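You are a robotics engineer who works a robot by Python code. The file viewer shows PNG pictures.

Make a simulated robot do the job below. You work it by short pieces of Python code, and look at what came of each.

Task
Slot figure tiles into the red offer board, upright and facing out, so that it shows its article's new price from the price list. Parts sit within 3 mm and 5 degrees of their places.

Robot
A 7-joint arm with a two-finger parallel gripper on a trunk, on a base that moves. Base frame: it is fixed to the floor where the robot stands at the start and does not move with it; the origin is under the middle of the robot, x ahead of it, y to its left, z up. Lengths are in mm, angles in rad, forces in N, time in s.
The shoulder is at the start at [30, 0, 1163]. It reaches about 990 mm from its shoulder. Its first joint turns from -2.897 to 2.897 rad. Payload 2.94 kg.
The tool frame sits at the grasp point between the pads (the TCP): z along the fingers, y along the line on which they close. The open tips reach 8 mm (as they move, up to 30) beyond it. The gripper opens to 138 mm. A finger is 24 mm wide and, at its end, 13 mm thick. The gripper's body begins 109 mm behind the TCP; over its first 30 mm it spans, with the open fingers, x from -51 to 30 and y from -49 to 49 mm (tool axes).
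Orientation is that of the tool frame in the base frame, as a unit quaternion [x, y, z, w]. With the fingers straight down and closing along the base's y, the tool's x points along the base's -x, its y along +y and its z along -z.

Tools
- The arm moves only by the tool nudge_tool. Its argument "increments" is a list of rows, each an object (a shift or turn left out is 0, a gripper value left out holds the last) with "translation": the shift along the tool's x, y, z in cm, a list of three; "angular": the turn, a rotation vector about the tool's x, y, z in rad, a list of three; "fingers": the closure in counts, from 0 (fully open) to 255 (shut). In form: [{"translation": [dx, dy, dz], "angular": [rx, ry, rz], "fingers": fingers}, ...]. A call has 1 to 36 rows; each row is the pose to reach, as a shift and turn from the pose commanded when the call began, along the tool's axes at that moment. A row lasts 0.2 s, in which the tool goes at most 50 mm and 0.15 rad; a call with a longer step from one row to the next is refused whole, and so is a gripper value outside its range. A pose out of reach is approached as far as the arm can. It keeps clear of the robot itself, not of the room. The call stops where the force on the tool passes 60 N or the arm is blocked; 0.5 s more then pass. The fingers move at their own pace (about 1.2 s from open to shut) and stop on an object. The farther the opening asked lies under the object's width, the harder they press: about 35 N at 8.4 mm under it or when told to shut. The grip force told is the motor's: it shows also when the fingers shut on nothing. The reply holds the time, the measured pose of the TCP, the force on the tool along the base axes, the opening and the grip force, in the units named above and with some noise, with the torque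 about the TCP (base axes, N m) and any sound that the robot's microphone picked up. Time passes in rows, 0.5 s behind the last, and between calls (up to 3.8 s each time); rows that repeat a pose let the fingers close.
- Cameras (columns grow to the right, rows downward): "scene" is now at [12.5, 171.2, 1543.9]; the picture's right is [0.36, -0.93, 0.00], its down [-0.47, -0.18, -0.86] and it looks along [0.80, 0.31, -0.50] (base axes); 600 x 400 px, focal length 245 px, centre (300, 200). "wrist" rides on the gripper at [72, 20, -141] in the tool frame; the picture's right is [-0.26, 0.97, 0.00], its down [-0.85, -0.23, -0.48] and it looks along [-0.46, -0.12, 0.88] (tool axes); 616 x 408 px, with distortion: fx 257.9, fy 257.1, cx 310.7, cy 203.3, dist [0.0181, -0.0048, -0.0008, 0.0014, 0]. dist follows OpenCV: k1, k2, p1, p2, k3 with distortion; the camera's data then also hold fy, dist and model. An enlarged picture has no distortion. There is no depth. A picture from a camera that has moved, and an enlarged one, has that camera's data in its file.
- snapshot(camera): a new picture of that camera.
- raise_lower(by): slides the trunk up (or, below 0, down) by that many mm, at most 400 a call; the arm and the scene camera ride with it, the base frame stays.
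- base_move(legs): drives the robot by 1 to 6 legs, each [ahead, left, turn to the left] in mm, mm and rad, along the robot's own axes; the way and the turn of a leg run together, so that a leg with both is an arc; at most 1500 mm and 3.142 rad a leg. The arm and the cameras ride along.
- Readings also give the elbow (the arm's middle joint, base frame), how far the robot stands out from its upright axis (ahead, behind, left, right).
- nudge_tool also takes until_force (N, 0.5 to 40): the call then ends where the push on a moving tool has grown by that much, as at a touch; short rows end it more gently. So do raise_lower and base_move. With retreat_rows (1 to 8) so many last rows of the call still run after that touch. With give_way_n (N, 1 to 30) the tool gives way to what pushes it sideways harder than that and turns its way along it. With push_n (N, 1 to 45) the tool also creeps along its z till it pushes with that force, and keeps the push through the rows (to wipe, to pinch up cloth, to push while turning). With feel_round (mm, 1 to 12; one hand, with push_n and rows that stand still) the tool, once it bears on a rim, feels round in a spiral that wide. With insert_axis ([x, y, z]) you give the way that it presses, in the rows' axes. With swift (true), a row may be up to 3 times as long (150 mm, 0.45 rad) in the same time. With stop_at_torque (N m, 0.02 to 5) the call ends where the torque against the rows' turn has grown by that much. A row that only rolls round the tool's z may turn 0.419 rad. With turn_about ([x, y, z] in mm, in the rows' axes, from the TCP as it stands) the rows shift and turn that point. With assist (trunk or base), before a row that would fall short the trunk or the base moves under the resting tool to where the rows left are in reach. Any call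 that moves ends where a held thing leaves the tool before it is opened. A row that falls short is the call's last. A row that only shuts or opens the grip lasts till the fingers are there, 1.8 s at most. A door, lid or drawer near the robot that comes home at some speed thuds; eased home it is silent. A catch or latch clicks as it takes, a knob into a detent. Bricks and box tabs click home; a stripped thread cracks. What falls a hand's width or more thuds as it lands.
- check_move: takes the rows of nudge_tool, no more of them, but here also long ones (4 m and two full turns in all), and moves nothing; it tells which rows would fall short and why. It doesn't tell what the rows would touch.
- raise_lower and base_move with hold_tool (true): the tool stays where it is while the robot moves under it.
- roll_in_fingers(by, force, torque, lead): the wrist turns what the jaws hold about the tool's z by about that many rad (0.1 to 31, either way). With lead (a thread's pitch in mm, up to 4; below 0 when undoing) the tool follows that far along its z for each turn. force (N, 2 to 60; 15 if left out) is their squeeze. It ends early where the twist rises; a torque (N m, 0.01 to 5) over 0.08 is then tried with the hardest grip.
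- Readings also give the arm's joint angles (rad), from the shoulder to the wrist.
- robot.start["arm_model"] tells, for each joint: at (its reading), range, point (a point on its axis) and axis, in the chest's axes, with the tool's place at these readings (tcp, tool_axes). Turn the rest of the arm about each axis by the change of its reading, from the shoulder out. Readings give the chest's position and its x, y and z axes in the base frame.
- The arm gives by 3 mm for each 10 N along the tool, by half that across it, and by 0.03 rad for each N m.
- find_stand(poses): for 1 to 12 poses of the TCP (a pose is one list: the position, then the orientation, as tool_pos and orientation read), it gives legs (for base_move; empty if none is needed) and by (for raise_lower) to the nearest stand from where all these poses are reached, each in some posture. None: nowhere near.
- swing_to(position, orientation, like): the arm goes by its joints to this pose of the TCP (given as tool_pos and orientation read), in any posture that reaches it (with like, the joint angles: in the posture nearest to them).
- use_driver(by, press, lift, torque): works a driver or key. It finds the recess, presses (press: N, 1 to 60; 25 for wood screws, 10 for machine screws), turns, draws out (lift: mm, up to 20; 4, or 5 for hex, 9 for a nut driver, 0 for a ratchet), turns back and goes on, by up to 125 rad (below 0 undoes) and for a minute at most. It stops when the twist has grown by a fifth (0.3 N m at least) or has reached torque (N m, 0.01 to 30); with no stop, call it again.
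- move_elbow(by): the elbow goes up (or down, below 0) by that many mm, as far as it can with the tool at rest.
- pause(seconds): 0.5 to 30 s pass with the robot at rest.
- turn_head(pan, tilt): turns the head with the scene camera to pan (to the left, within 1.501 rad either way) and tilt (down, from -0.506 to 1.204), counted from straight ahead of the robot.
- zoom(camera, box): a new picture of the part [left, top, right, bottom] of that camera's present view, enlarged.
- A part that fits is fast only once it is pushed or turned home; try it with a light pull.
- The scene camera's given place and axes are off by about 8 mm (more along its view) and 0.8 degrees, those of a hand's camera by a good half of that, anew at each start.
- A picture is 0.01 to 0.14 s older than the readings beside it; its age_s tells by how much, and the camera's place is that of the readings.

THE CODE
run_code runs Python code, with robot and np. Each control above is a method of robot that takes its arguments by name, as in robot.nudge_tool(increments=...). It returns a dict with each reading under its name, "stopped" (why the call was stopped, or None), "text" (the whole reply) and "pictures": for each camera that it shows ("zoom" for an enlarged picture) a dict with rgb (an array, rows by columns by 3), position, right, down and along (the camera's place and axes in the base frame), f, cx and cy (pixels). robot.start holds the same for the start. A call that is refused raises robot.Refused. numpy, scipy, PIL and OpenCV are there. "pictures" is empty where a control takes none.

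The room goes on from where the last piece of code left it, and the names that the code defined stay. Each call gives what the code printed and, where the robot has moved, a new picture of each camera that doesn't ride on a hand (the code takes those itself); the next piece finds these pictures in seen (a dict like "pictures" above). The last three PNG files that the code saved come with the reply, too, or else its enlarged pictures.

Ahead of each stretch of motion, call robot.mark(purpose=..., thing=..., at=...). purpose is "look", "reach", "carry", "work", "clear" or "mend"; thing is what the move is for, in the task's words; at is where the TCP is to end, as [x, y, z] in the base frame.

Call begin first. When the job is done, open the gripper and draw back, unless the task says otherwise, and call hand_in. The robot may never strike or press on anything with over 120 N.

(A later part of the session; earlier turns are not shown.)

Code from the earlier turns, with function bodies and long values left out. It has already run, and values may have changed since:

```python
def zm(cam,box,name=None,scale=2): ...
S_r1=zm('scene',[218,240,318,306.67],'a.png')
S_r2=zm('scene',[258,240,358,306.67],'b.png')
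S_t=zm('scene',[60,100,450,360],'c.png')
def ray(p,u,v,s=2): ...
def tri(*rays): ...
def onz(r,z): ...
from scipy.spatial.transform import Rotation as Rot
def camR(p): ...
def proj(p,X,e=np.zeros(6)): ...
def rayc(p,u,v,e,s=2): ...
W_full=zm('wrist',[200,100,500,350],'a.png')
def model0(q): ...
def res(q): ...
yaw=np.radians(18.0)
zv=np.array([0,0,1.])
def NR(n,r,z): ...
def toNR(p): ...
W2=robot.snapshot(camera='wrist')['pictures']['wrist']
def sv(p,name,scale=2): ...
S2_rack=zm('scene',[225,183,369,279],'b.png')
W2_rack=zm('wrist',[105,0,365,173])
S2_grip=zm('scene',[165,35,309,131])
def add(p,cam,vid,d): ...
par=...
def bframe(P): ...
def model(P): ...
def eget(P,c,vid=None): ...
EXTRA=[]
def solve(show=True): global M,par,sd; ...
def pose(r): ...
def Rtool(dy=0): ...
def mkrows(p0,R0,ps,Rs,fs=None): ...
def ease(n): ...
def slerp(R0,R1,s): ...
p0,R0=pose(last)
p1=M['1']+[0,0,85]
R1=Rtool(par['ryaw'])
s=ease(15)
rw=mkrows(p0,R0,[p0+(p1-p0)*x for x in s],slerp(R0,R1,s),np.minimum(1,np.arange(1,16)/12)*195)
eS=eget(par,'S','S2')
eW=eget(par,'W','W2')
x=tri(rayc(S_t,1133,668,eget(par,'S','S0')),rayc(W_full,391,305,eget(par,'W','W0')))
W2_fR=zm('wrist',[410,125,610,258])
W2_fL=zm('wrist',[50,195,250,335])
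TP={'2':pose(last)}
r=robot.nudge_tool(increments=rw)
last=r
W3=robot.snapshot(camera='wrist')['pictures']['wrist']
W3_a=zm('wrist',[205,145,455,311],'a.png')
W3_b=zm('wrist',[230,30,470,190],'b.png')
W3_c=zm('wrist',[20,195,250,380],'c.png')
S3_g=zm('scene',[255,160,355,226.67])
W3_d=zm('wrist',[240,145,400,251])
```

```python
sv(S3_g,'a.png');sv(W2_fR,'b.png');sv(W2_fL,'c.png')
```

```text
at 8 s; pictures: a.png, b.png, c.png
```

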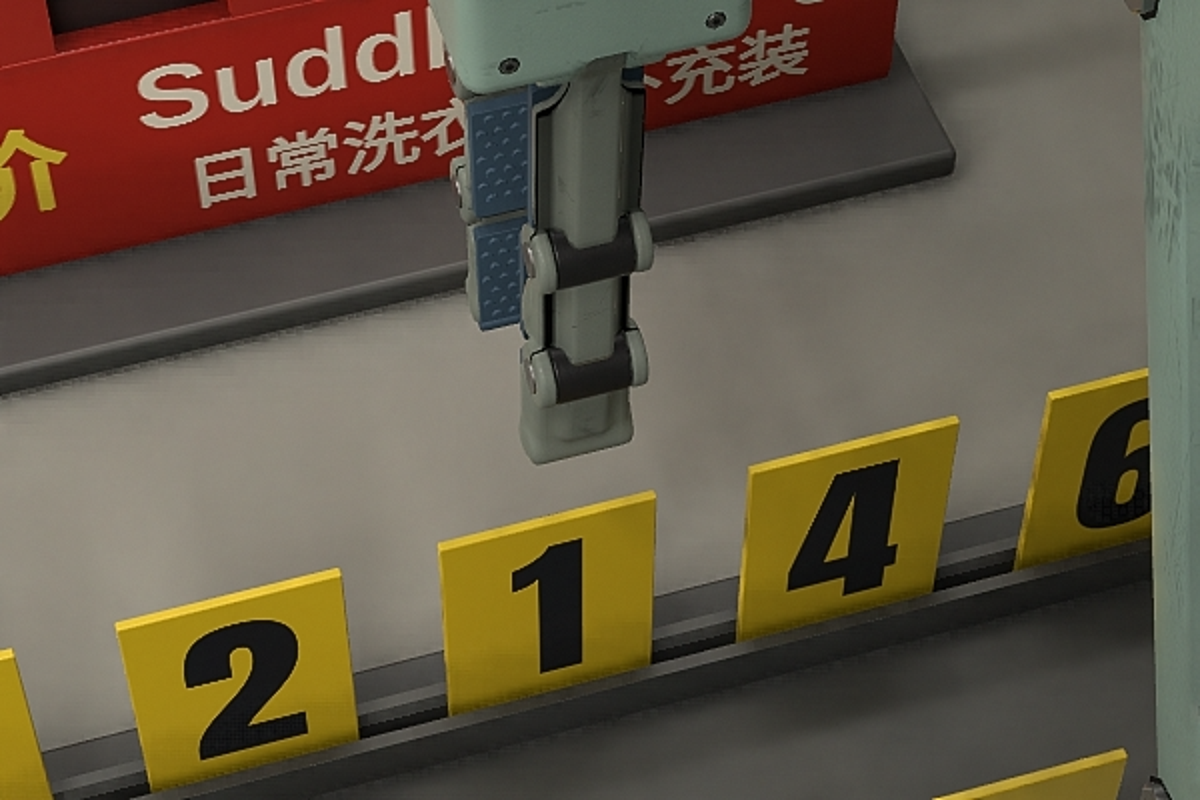

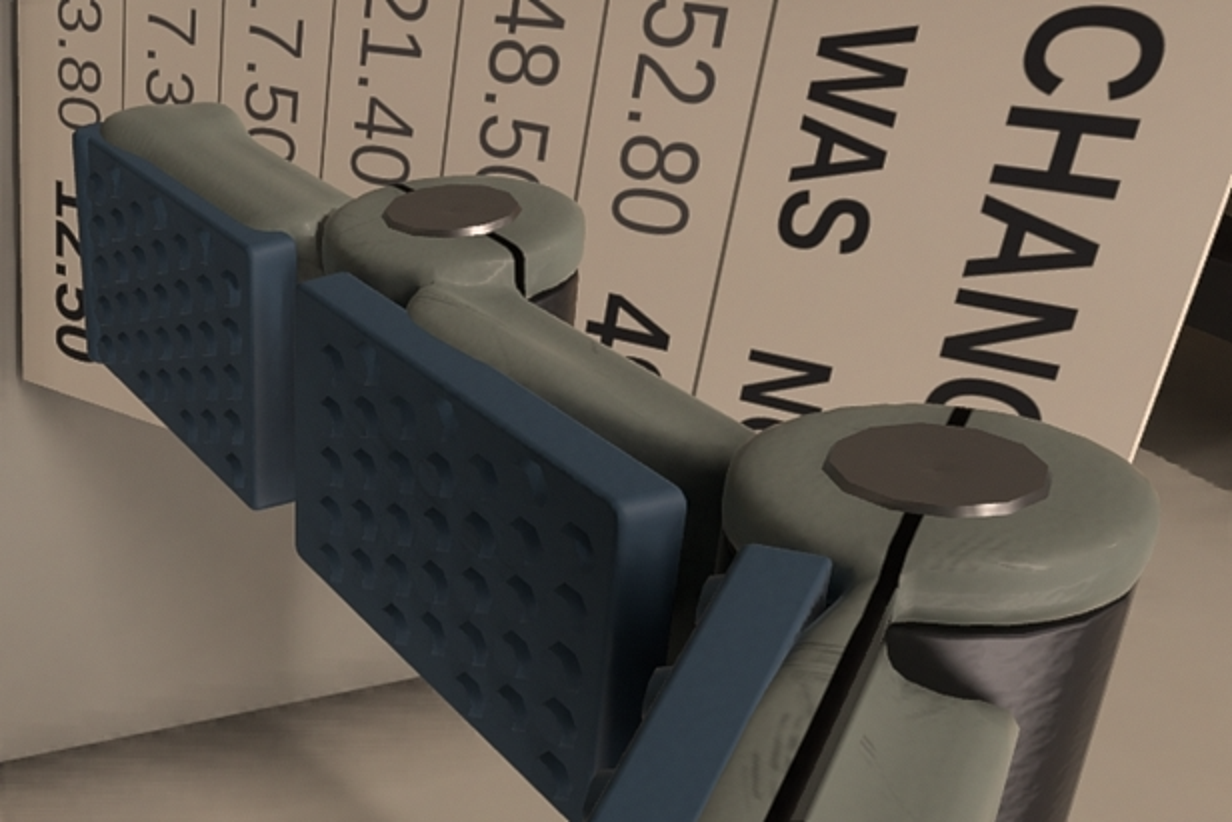

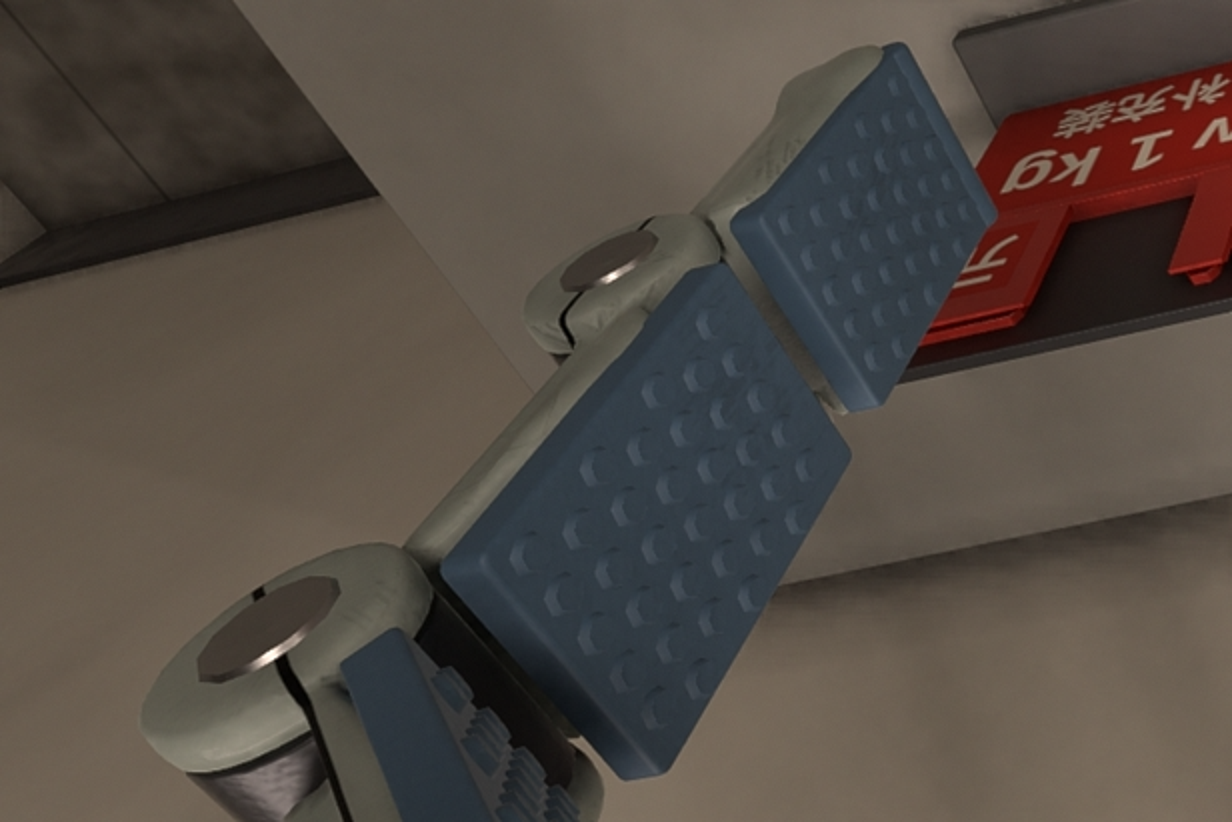

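```python
MOUNTS=[]
def mount_add(r,p):
    t,R=pose(r) if isinstance(r,dict) else r
    MOUNTS.append((R.T@(np.array(p['position'])-t),R.T@camR(p)))
mount_add(robot.start,robot.start['pictures']['wrist']);mount_add(TP['2'],W2);mount_add(TP['3'],W3)
for a,b in MOUNTS:print(a,np.degrees(Rot.from_matrix(b).as_rotvec()))
mt=np.array([72,20,-141.]);mR=Rot.from_matrix([b for a,b in MOUNTS]).mean().as_matrix()
def toolof(p):
    R=camR(p)@mR.T;return np.array(p['position'])-R@mt,R
def intool(p):
    q=dict(p);q['position']=mt;q['right'],q['down'],q['along']=mR.T;return q
add(W3_b,'W','W3',{'4L':(323,301),'4Lb':(306,304),'1R':(370,466),'1Rb':(354,470),'1L':(456,778),'1Lb':(442,781),'0L':(1036,89),'0Lb':(1019,92),'5R':(1044,277),'5Rb':(1028,280),'5L':(1057,628),'5Lb':(1042,631),'9R':(1061,761),'9Rb':(1047,763)})
add(W3_a,'W','W3',{'2R':(592,295),'2Rb':(579,297),'2L':(652,515),'2Lb':(640,517),'8R':(675,599),'8Rb':(664,601),'8L':(722,767),'8Lb':(712,769),'9L':(1149,406),'9Lb':(1137,408),'3R':(1153,501),'3Rb':(1141,503),'3L':(1159,683),'3Lb':(1149,685)})
add(W3_c,'W','W3',dict(T5=(251,220),T4=(390,367),T3=(551,545),T2=(605,600),T1=(722,735),F5=(476,55),F4=(577,186),F3=(695,345),F2=(735,398),F1=(828,527),dot=(471.5,170.5)))
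add(S3_g,'S','S3',{'2L':(115,631),'2R':(341,575),'1L':(438,551),'1R':(656,497),'4L':(749,474),'4R':(959,422),'6L':(1050,399)})
par.update(fx=15,fy1=12,fy2=12,fzo=-55,fz3=-36,fL=33)
FW=[(intool(W2_fR),936,465,1,138.3,'fzo',0),(intool(W2_fR),452,207,1,138.3,'fzo',1),(intool(W2_fL),268,624,-1,138.3,'fzo',0),(intool(W2_fL),608,257,-1,138.3,'fzo',1),
(intool(W3_a),837,301,1,32.7,'fz3',0),(intool(W3_a),747,124,1,32.7,'fz3',1),(intool(W3_a),134,465,-1,32.7,'fz3',0),(intool(W3_a),231,254,-1,32.7,'fz3',1)]
FS=[(S2_grip,190,432,1,0),(S2_grip,264,613,1,1),(S2_grip,1002,306,-1,0),(S2_grip,1008,487,-1,1)]
t2=toolof(W2)
def fpt(P,s,o,zk,j):return np.array([P['fx'],s*(o/2+P['fy2' if j else 'fy1']),P[zk]+j*P['fL']])
def fing(P,M):
    R=[]
    for p,u,v,s,o,zk,j in FW:R+=list((proj(p,fpt(P,s,o,zk,j),eget(P,'W'))[0]-[u/2,v/2])/1.2)
    for p,u,v,s,j in FS:R+=list((proj(p,t2[0]+t2[1]@fpt(P,s,138.3,'fzo',j),eget(P,'S','S2'))[0]-[u/2,v/2])/1.0)
    return np.array(R)
EXTRA[:]=[]
solve()
for k in '1690':print(k,toNR(M[k]))
EXTRA[:]=[fing]
solve();print(fing(par,M))
for k in '1690':print(k,toNR(M[k]))
def onplane(r,p0,nn):
    o,d=r;return o+d*((p0-o)@nn)/(d@nn)
eW=eget(par,'W')
for uv in((379,125),(428,268),(402,385),(338,228)):print(onplane(rayc(intool(W3_a),*uv,eW),np.array([0,-32.7/2,0]),np.array([0,1,0])))
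for uv in((904,43),(998,215)):print(onplane(rayc(intool(W2_fL),*uv,eW),np.array([0,-138.3/2,0]),np.array([0,1,0])))
print(toNR(toolof(W3)[0]))
```

```text
[  73.    20.2 -142. ] [-19.95 -26.02 102.7 ]
[  71.41   17.83 -140.7 ] [-19.92 -26.03 102.9 ]
[  74.21   19.03 -142.28] [-19.98 -26.02 102.85]
code12:61: RuntimeWarning: invalid value encountered in sqrt
  par=dict(zip(keys,s.x));sd=dict(zip(keys,np.sqrt(np.diag(np.linalg.pinv(s.jac.T@s.jac)))));M=model(par)
rms 0.446381279325033 [('W2', 'T8', array([-1.9,  0.9])), ('W2', 'Bml', array([0.7, 1.7])), ('W3', 'T1', array([ 2.2, -0.1]))]
rn=673.91±0.62, rr=-254.18±0.61, ryaw=-0.37±0.14, zt=900.06±2.37, tw=58.49±0.12, pitch=84.57±0.21, gap=109.63±0.49, tt=2.61±0.09, th=85.00±10.00, bn=986.79±0.79, br=-252.21±0.72, byaw=-0.26±0.13, bz=818.86±2.49, bw=357.63±0.65, h1=86.04±0.40, h2=144.99±0.51, h3=156.71±0.67, dT=1.76±0.37, dF=1.30±0.31, dK=8.93±0.63, dH=14.20±0.61, dotr=-18.01±0.24, dotz=105.03±0.50, win=52.17±0.15, s1=-134.43±0.28, s2=-62.91±0.18, s3=26.43±0.17, s4=98.10±0.26, dn3=-0.06±0.37, dr3=0.03±0.40, dn9=-0.02±0.34, dr9=0.06±0.29, dn5=-0.13±0.33, dr5=0.07±0.25, dn0=-0.04±0.34, dr0=0.13±0.30, dn7=0.25±0.39, dr7=0.03±0.42, dn8=-0.03±0.37, dr8=-0.03±0.40, dn2=-0.10±0.34, dr2=-0.05±0.29, dn1=-0.12±0.33, dr1=-0.10±0.25, dn4=0.07±0.34, dr4=-0.08±0.30, dn6=0.18±0.39, dr6=-0.05±0.41, eS0=-3.55±1.42, eS1=-0.21±1.74, eS2=2.77±2.24, eS3=0.68±0.08, eS4=0.25±0.11, eS5=1.29±0.11, eW0=0.19±0.56, eW1=3.42±1.21, eW2=0.10±2.18, eW3=-0.09±0.07, eW4=0.21±0.08, eW5=0.17±0.11, fx=-219.90±nan, fy1=128.90±nan, fy2=46.54±0.00, fzo=-191.98±0.00, fz3=-22.47±nan, fL=-36.98±0.00
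1 [ 784.73 -253.56  900.06]
6 [783.93 -84.38 900.06]
9 [ 675.74 -338.67  900.06]
0 [ 674.63 -169.47  900.06]
rms 0.4509364304558701 [('W2', 'T8', array([-1.9,  0.8])), ('W2', 'Bml', array([0.8, 1.9])), ('W3', 'T1', array([ 2.2, -0.1]))]
rn=673.75±0.55, rr=-253.37±0.43, ryaw=-0.30±0.09, zt=900.16±2.36, tw=58.57±0.11, pitch=84.68±0.20, gap=109.78±0.49, tt=2.61±0.08, th=85.00±10.00, bn=987.14±0.67, br=-251.85±0.49, byaw=-0.20±0.08, bz=818.82±2.47, bw=358.12±0.58, h1=86.22±0.40, h2=145.28±0.49, h3=157.11±0.64, dT=1.67±0.37, dF=1.24±0.31, dK=8.72±0.62, dH=14.00±0.61, dotr=-18.01±0.23, dotz=105.24±0.49, win=52.25±0.14, s1=-134.62±0.25, s2=-62.97±0.18, s3=26.50±0.17, s4=98.27±0.24, dn3=-0.07±0.37, dr3=0.05±0.40, dn9=-0.02±0.34, dr9=0.08±0.29, dn5=-0.13±0.33, dr5=0.08±0.25, dn0=-0.04±0.34, dr0=0.14±0.30, dn7=0.25±0.39, dr7=0.02±0.42, dn8=-0.03±0.37, dr8=-0.06±0.40, dn2=-0.10±0.34, dr2=-0.06±0.29, dn1=-0.11±0.33, dr1=-0.11±0.25, dn4=0.06±0.34, dr4=-0.08±0.30, dn6=0.18±0.39, dr6=-0.05±0.41, eS0=-1.49±0.85, eS1=-0.55±1.63, eS2=1.49±2.15, eS3=0.67±0.07, eS4=0.14±0.08, eS5=1.25±0.07, eW0=-0.10±0.23, eW1=3.11±1.17, eW2=-0.52±2.18, eW3=-0.13±0.06, eW4=0.23±0.06, eW5=0.09±0.05, fx=13.23±0.52, fy1=14.82±0.20, fy2=13.95±0.21, fzo=-72.61±2.43, fz3=-51.14±2.45, fL=40.22±0.25
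[ 0.08 -0.46 -0.24 -0.16 -0.21 -0.07  0.02  0.14 -0.61  0.18  0.16  0.71  0.5  -0.2   0.76  0.53 -0.35 -0.43 -0.29  0.47  0.95 -0.27  1.24 -0.13]
1 [ 784.72 -252.9   900.16]
6 [784.13 -83.48 900.16]
9 [ 675.48 -337.97  900.16]
0 [ 674.58 -168.55  900.16]
[ 11.93 -16.35  24.19]
[-11.19 -16.35  23.75]
[ -7.97 -16.35 -12.74]
[ 14.89 -16.35 -14.61]
[ 12.03 -69.15   3.29]
[-11.72 -69.15   3.41]
[ 784.91 -252.52  985.19]
at 8 s; pictures: none, as the robot has not moved
```

```python
Rr=Rtool(par['ryaw']);rr_,nn_=Rr[:,0],-Rr[:,1]
for uv in((616,446),(616,582)):print('glyph',toNR(onplane(rayc(S_r2,*uv,eget(par,'S','S0')),M['0L'],nn_)))
for uv in((366,391),(377,388)):print('bottom',toNR(onplane(rayc(W3_b,*uv,eget(par,'W','W3')),M['1R'],rr_)))
for uv in((345,753),(375,747),(990,637),(967,638)):
    x=onplane(rayc(S2_grip,*uv,eget(par,'S','S2')),t2[0]+t2[1][:,0]*12,t2[1][:,0]);print('tip',t2[1].T@(x-t2[0]))
t3=toolof(W3)
for uv in((481,330),):
    x=onplane(rayc(S3_g,*uv,eget(par,'S','S3')),t3[0]-t3[1][:,1]*16.35,t3[1][:,1]);print('tip3',t3[1].T@(x-t3[0]))
for v in('S0','W0','S2','W2','S3','W3'):print(v,[round(par[f'v{v}_{i}']*(1 if i<3 else 1000),2) for i in range(6)])
W3_e=zm('wrist',[265,80,345,133],'a.png')
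sv(W3_d,'b.png')
```

```text
glyph [ 673.27 -168.27  889.69]
glyph [ 673.27 -168.23  832.74]
bottom [ 786.17 -223.61  811.87]
bottom [ 783.6  -223.62  812.09]
tip [12.   77.22  4.65]
tip [12.   70.42  4.52]
tip [ 12.   -76.11   5.18]
tip [ 12.   -70.4    4.33]
tip3 [-11.42 -16.35  23.98]
S0 [np.float64(-0.85), np.float64(1.07), np.float64(0.25), np.float64(1.23), np.float64(0.36), np.float64(0.7)]
W0 [np.float64(-1.73), np.float64(1.08), np.float64(0.74), np.float64(-0.51), np.float64(1.23), np.float64(0.26)]
S2 [np.float64(0.1), np.float64(-0.16), np.float64(-0.09), np.float64(-0.12), np.float64(-0.09), np.float64(-0.28)]
W2 [np.float64(0.02), np.float64(0.05), np.float64(-0.17), np.float64(0.7), np.float64(0.1), np.float64(0.06)]
S3 [np.float64(0.01), np.float64(-0.0), np.float64(0.06), np.float64(-0.05), np.float64(0.04), np.float64(0.28)]
W3 [np.float64(0.09), np.float64(-0.13), np.float64(-0.18), np.float64(-0.33), np.float64(-0.39), np.float64(0.24)]
at 8 s; pictures: a.png, b.png
```

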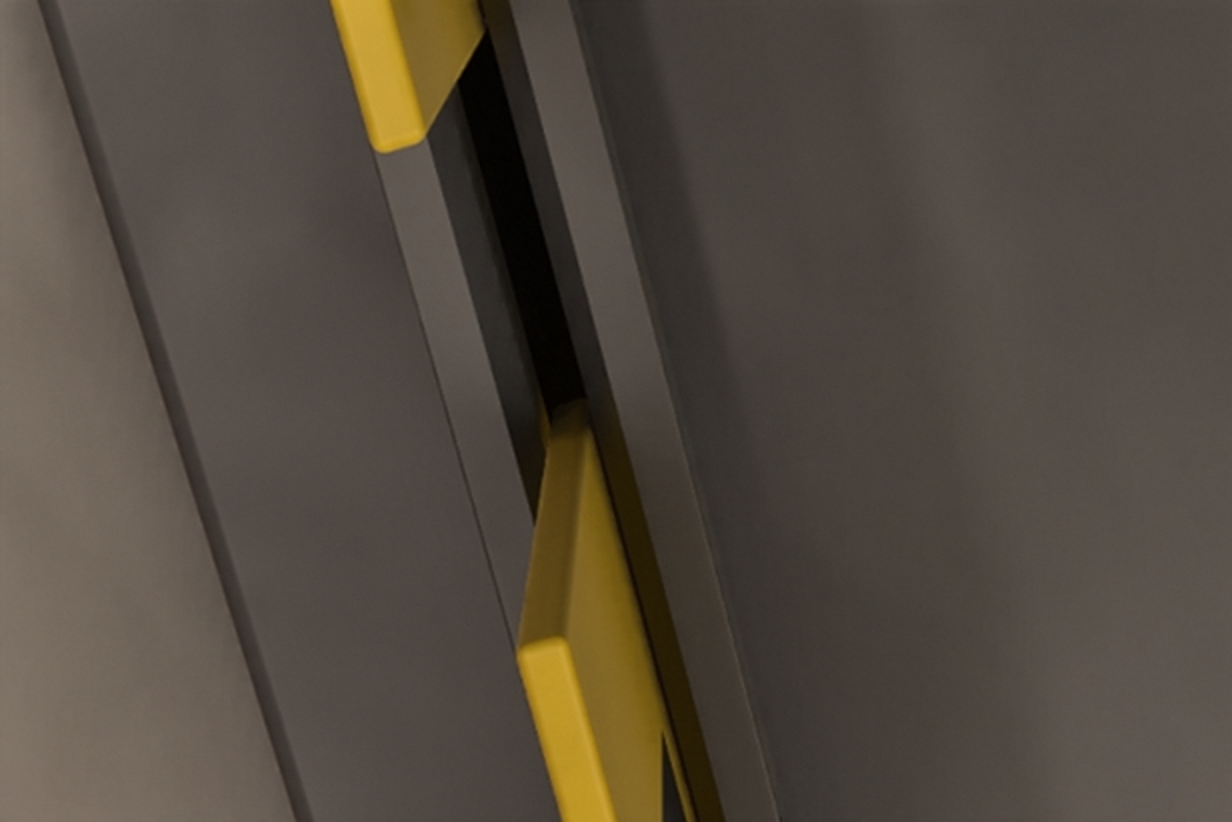

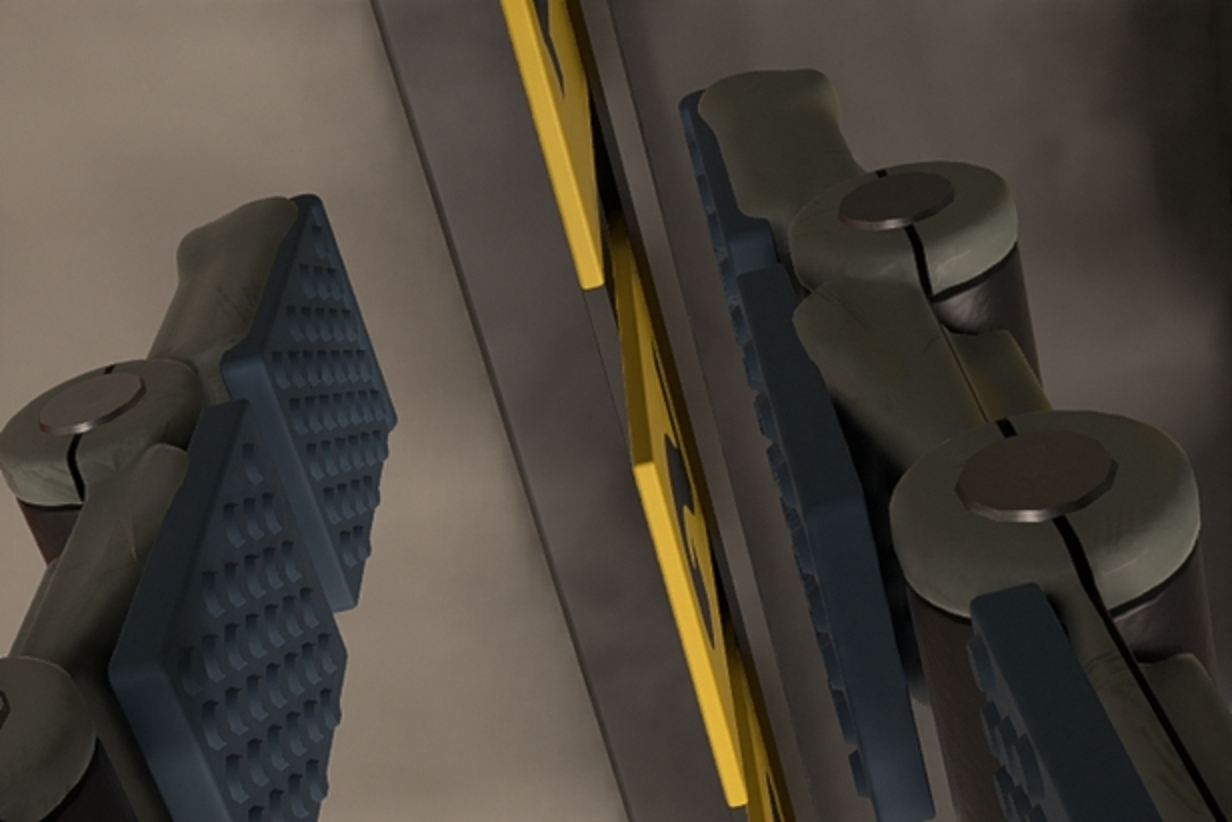

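```python
def wsnap():return robot.snapshot(camera='wrist')['pictures']['wrist']
def here():return toolof(wsnap())
def report(r):
    global last
    last=r;w=wsnap();t,R=toolof(w);mount_add(r,w)
    print('stopped',r['stopped'],'t',r['time'],'| read',toNR(r['tool_pos']),'cam',toNR(t),'rot(deg, about n r z)',np.degrees(toNR(Rot.from_matrix(R@Rtool(0).T).as_rotvec())),'F',toNR(r['wrist_force']),'T',r['ft_torque'],'open',r['opening'],'grip',r['grip_force'],'j',r['joint angles'])
    ex=[l for l in r['text'].split('\n') if l.split(':')[0] not in('time','tool_pos','orientation','wrist_force','ft_torque','opening','grip_force','joint angles','elbow','trunk travel left (down, up)','robot x, y, heading','stands out','chest position','chest axes','head pan, tilt',"joints allow a turn about the tool's z of")]
    if ex:print(ex)
    return w
p0,R0=here()
pg=M['1']+[0,0,12];R1=Rtool(par['ryaw'])
s=ease(6)
ps=[p0+(pg-p0)*x for x in s]+[pg,pg];Rs=slerp(R0,R1,s)+[R1,R1]
robot.mark(purpose='reach',thing='figure tile 1',at=[float(x) for x in pg])
r=robot.nudge_tool(increments=mkrows(p0,R0,ps,Rs,[195,195,205,215,215,215,255,255]))
W4=report(r);print(toNR(pg))
W4_a=zm('wrist',[230,110,410,270],'a.png')
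S4_g=zm('scene',[255,170,355,236.67],'b.png')
sv(W4,'c.png')
```

```text
stopped None t 10.8 | read [ 785.14 -255.69  911.  ] cam [ 785.57 -253.61  911.12] rot(deg, about n r z) [-0.13 -0.02 -0.41] F [-0.79 -0.47 -0.7 ] T [0.0, 0.0, -0.03] open 2.8 grip 32.1 j [0.079, 0.49, 0.054, 2.108, -0.051, 0.545, -1.548]
['mean force: [0.04, 0.11, -0.45]']
[ 784.72 -252.9   912.16]
at 11 s; pictures: scene, a.png, b.png, c.png
```

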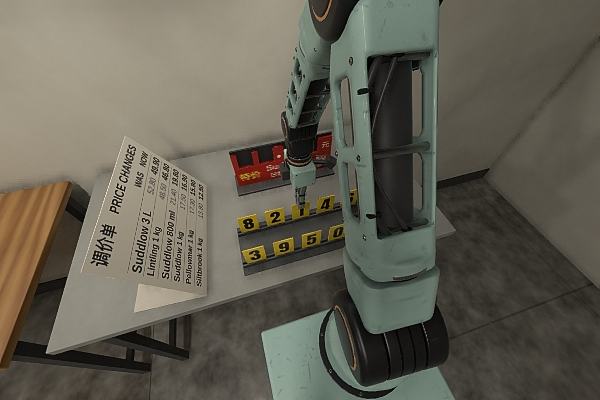

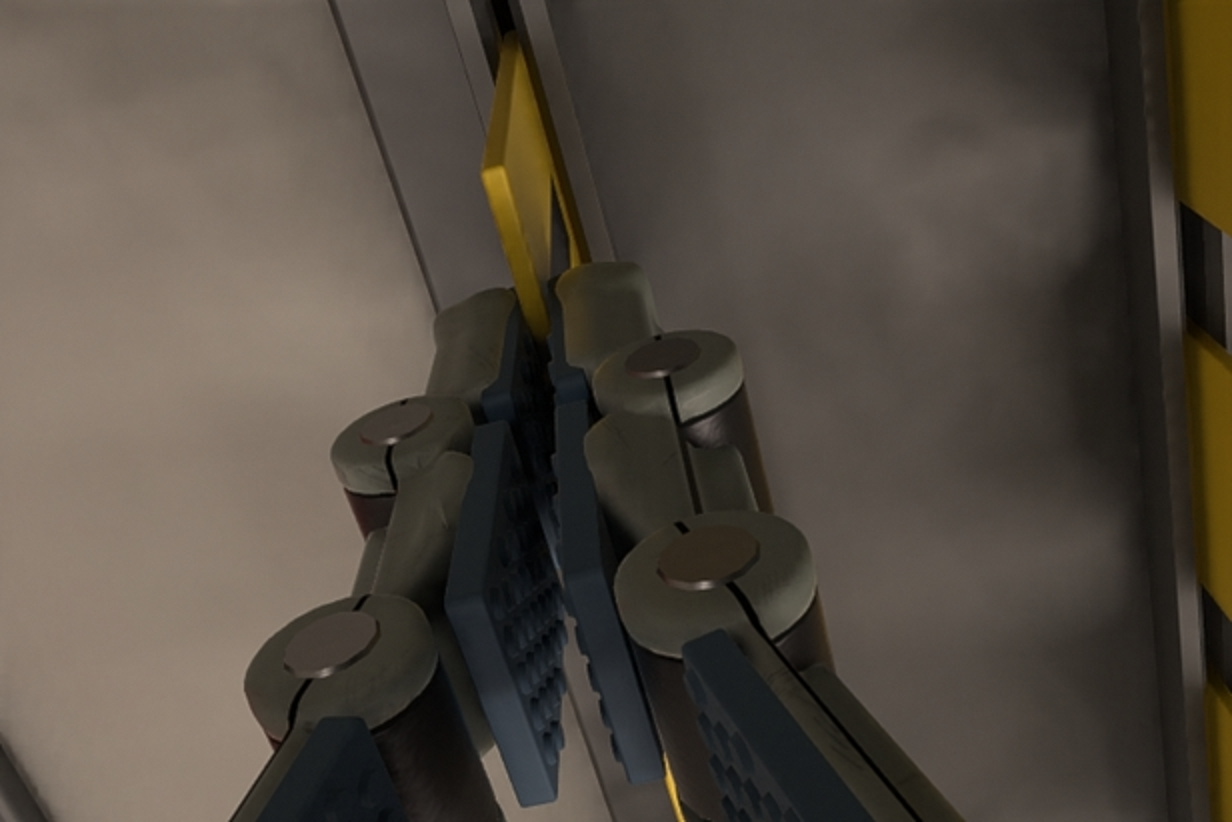

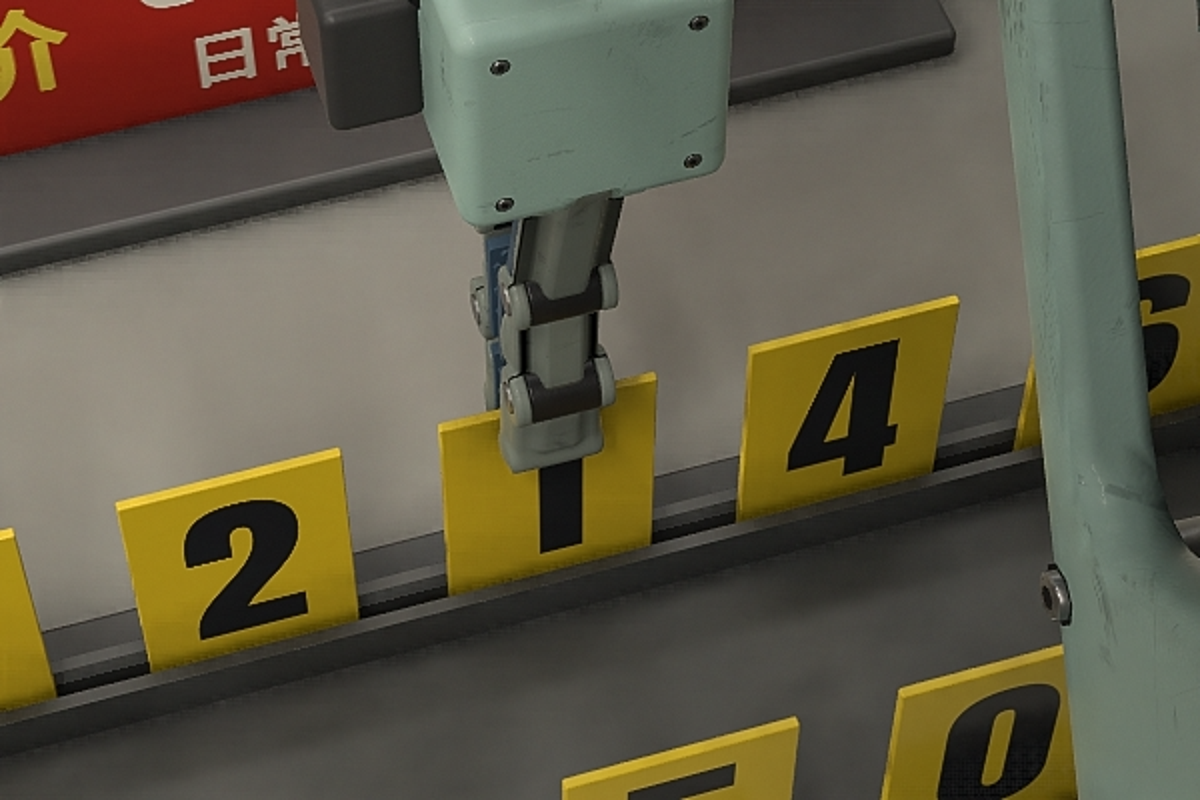

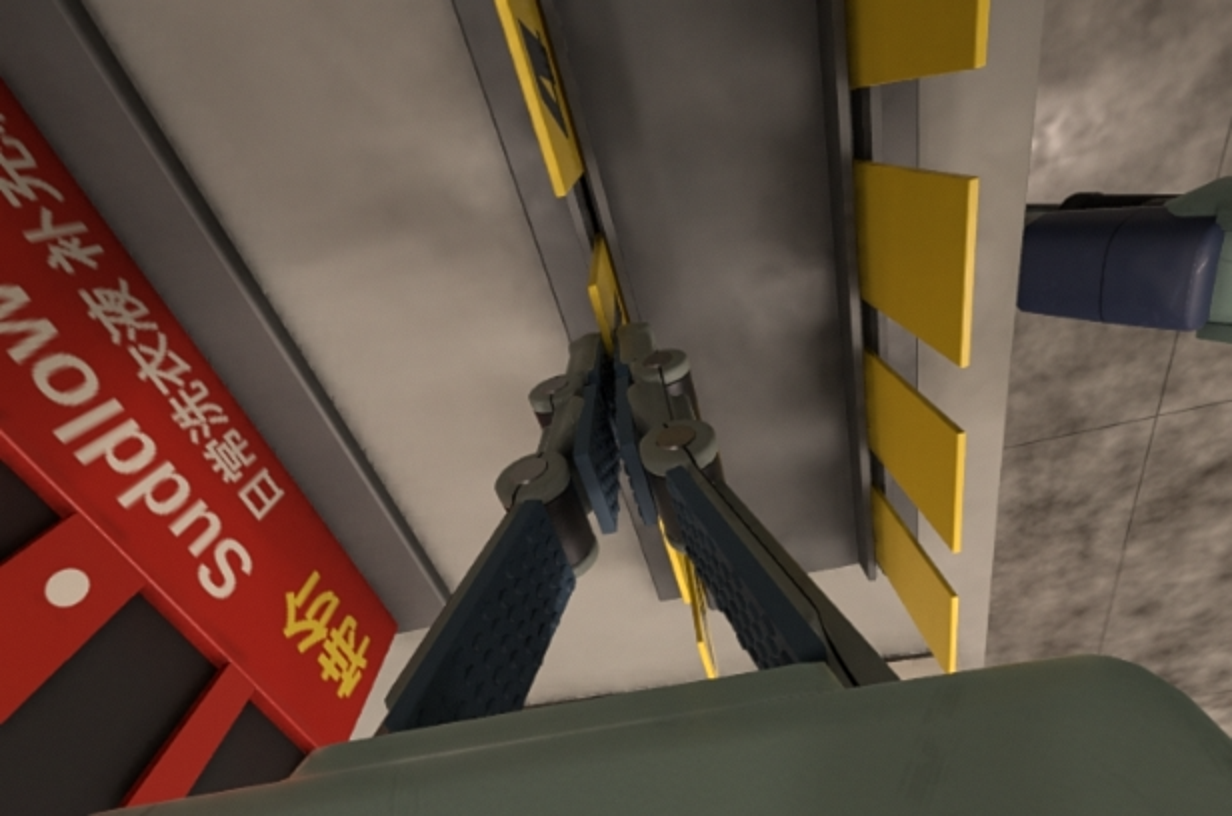

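```python
W4_b=zm('wrist',[400,20,520,290]);W4_c=zm('wrist',[0,230,210,400]);W4_t=zm('wrist',[262,110,352,170])
def slot(i,z,back=2.1):
    p=bframe(par)(par['dK']-back,par[f's{i}'],0);p[2]=z;return p
def bez(Ps,n):
    Ps=np.array(Ps);t=np.linspace(0,1,400)[:,None]
    from math import comb
    k=len(Ps)-1;C=sum(comb(k,i)*(1-t)**(k-i)*t**i*Ps[i] for i in range(k+1))
    L=np.r_[0,np.cumsum(np.linalg.norm(np.diff(C,axis=0),axis=1))]
    tt=np.arange(1,n+1)/n;s=(0.2*tt+0.8*(1-np.cos(np.pi*tt))/2)*L[-1]
    return [np.array([np.interp(x,L,C[:,j]) for j in range(3)]) for x in s]
p0,R0=here();ph=slot(1,1085);Rb=Rtool(par['byaw'])
ps=bez([p0,p0+[0,0,130],p0+[0,0,220],ph+NR(-40,0,60),ph],15)
print(toNR(np.array(ps)))
rw=mkrows(p0,R0,ps,slerp(R0,Rb,ease(15)))
c=robot.check_move(increments=rw)['text'];print(c)
if c.startswith('every row'):
    robot.mark(purpose='carry',thing='figure tile 1',at=[float(x) for x in slot(1,1005)])
    r=robot.nudge_tool(increments=rw);W5=report(r);print(toNR(ph))
    W5_a=zm('wrist',[230,70,410,190],'a.png')
    S5_g=zm('scene',[205,115,305,181.67],'b.png')
    sv(W5,'c.png')
```

```text
[[ 785.57 -253.61  919.97]
 [ 785.64 -253.66  935.67]
 [ 786.09 -254.02  957.76]
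 [ 787.81 -255.35  985.44]
 [ 792.67 -259.11 1017.28]
 [ 803.6  -267.45 1050.4 ]
 [ 822.87 -281.92 1079.73]
 [ 849.1  -301.16 1100.74]
 [ 878.52 -322.07 1112.78]
 [ 907.98 -342.09 1117.34]
 [ 935.29 -359.51 1116.06]
 [ 958.79 -373.05 1110.27]
 [ 976.98 -381.82 1101.43]
 [ 988.71 -385.74 1091.86]
 [ 994.23 -386.44 1085.  ]]
every row is in reach
stopped None t 14.3 | read [ 992.1  -387.49 1085.6 ] cam [ 993.45 -384.86 1086.4 ] rot(deg, about n r z) [-0.11  0.13 -0.5 ] F [ 0.15 -1.11  0.2 ] T [-0.01, 0.0, 0.0] open 2.8 grip 32.1 j [-0.124, 0.789, 0.133, 0.984, -0.098, 1.372, -1.323]
[ 994.23 -386.44 1085.  ]
at 14 s; pictures: scene, a.png, b.png, c.png
```

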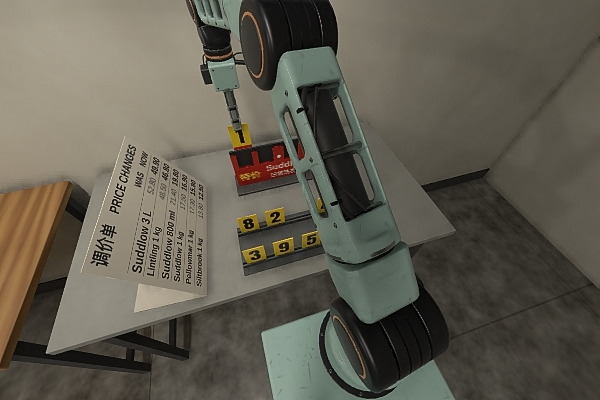

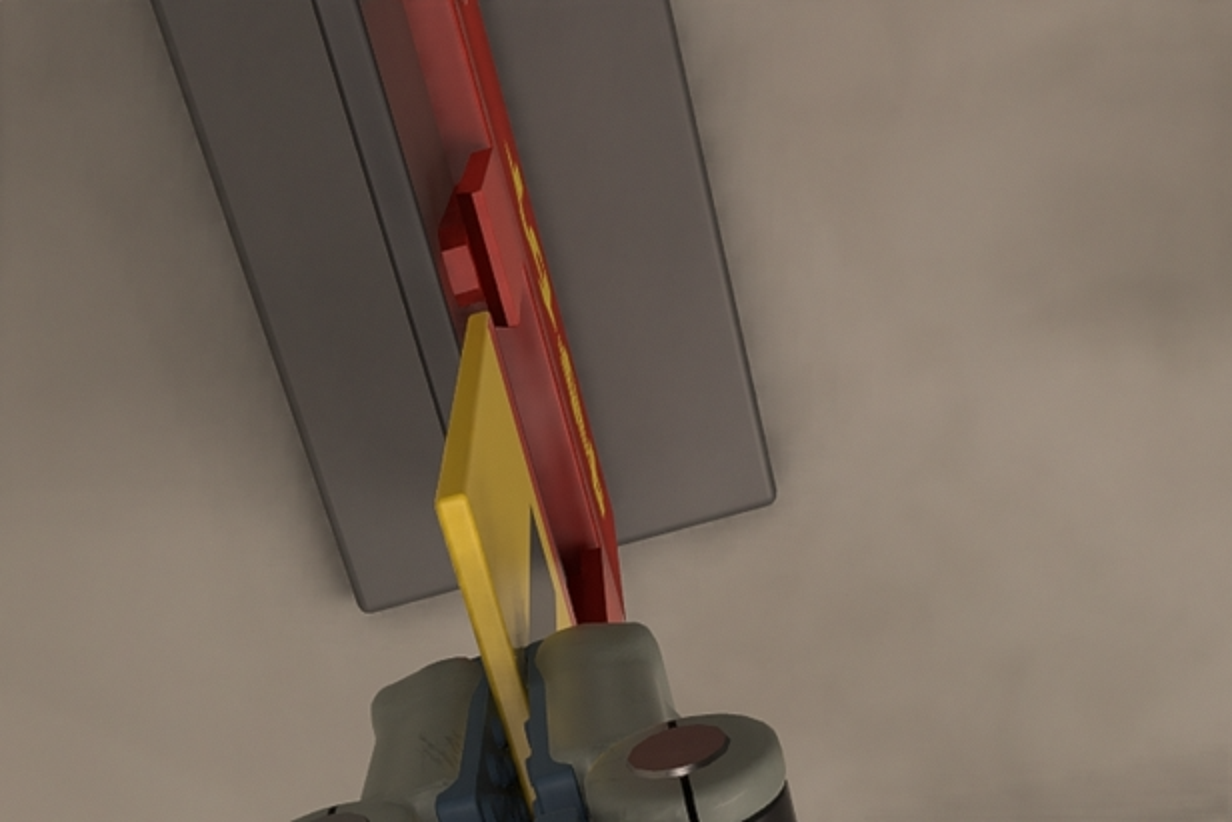

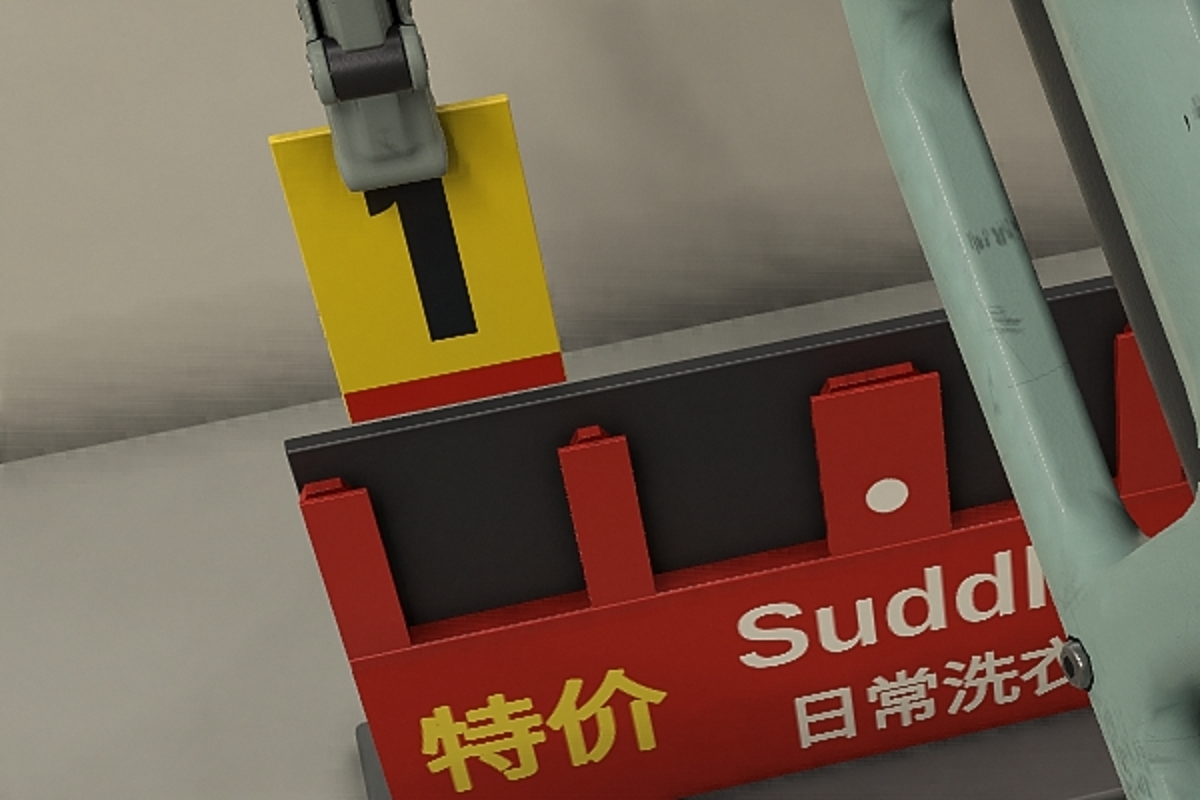

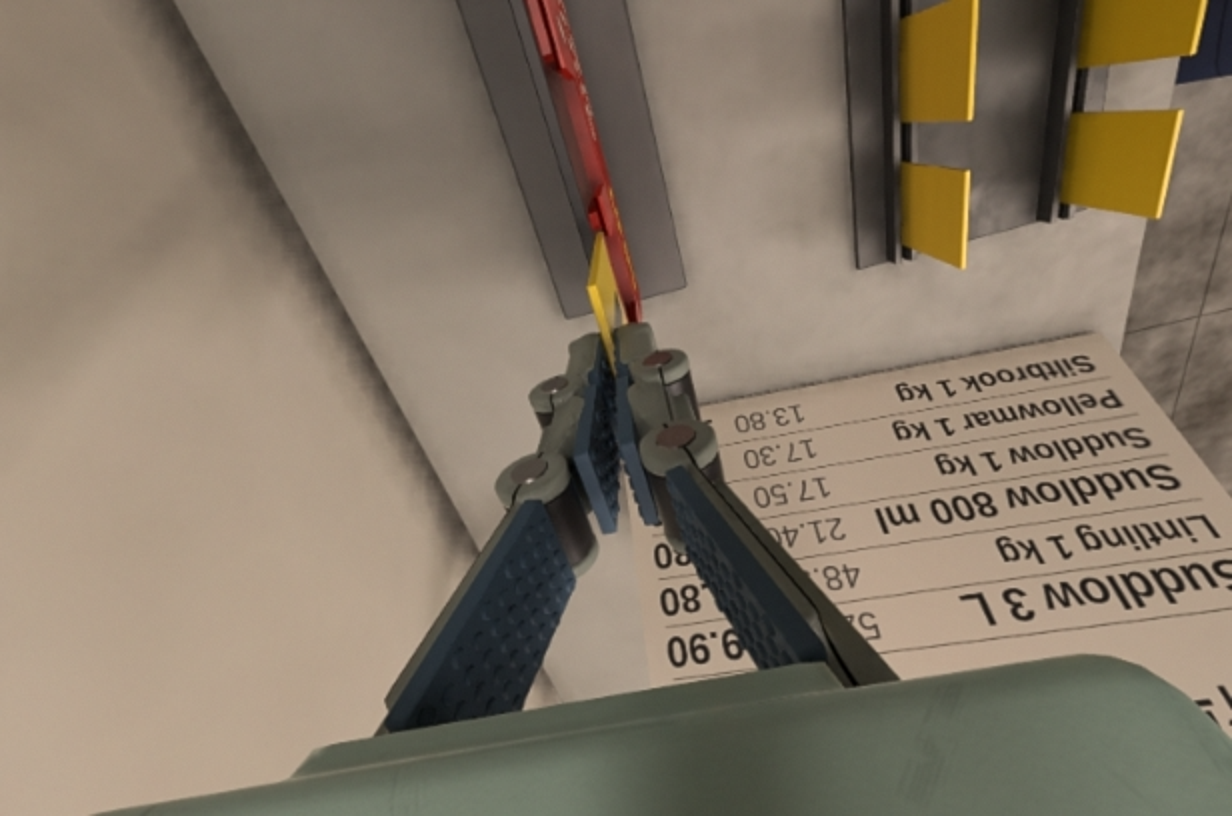

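```python
W5_t=zm('wrist',[255,88,355,155],'a.png')
W5_u=zm('wrist',[235,0,335,66],'b.png')
S5_t=zm('scene',[220,138,265,168],'c.png')
```

```text
at 14 s; pictures: a.png, b.png, c.png
```

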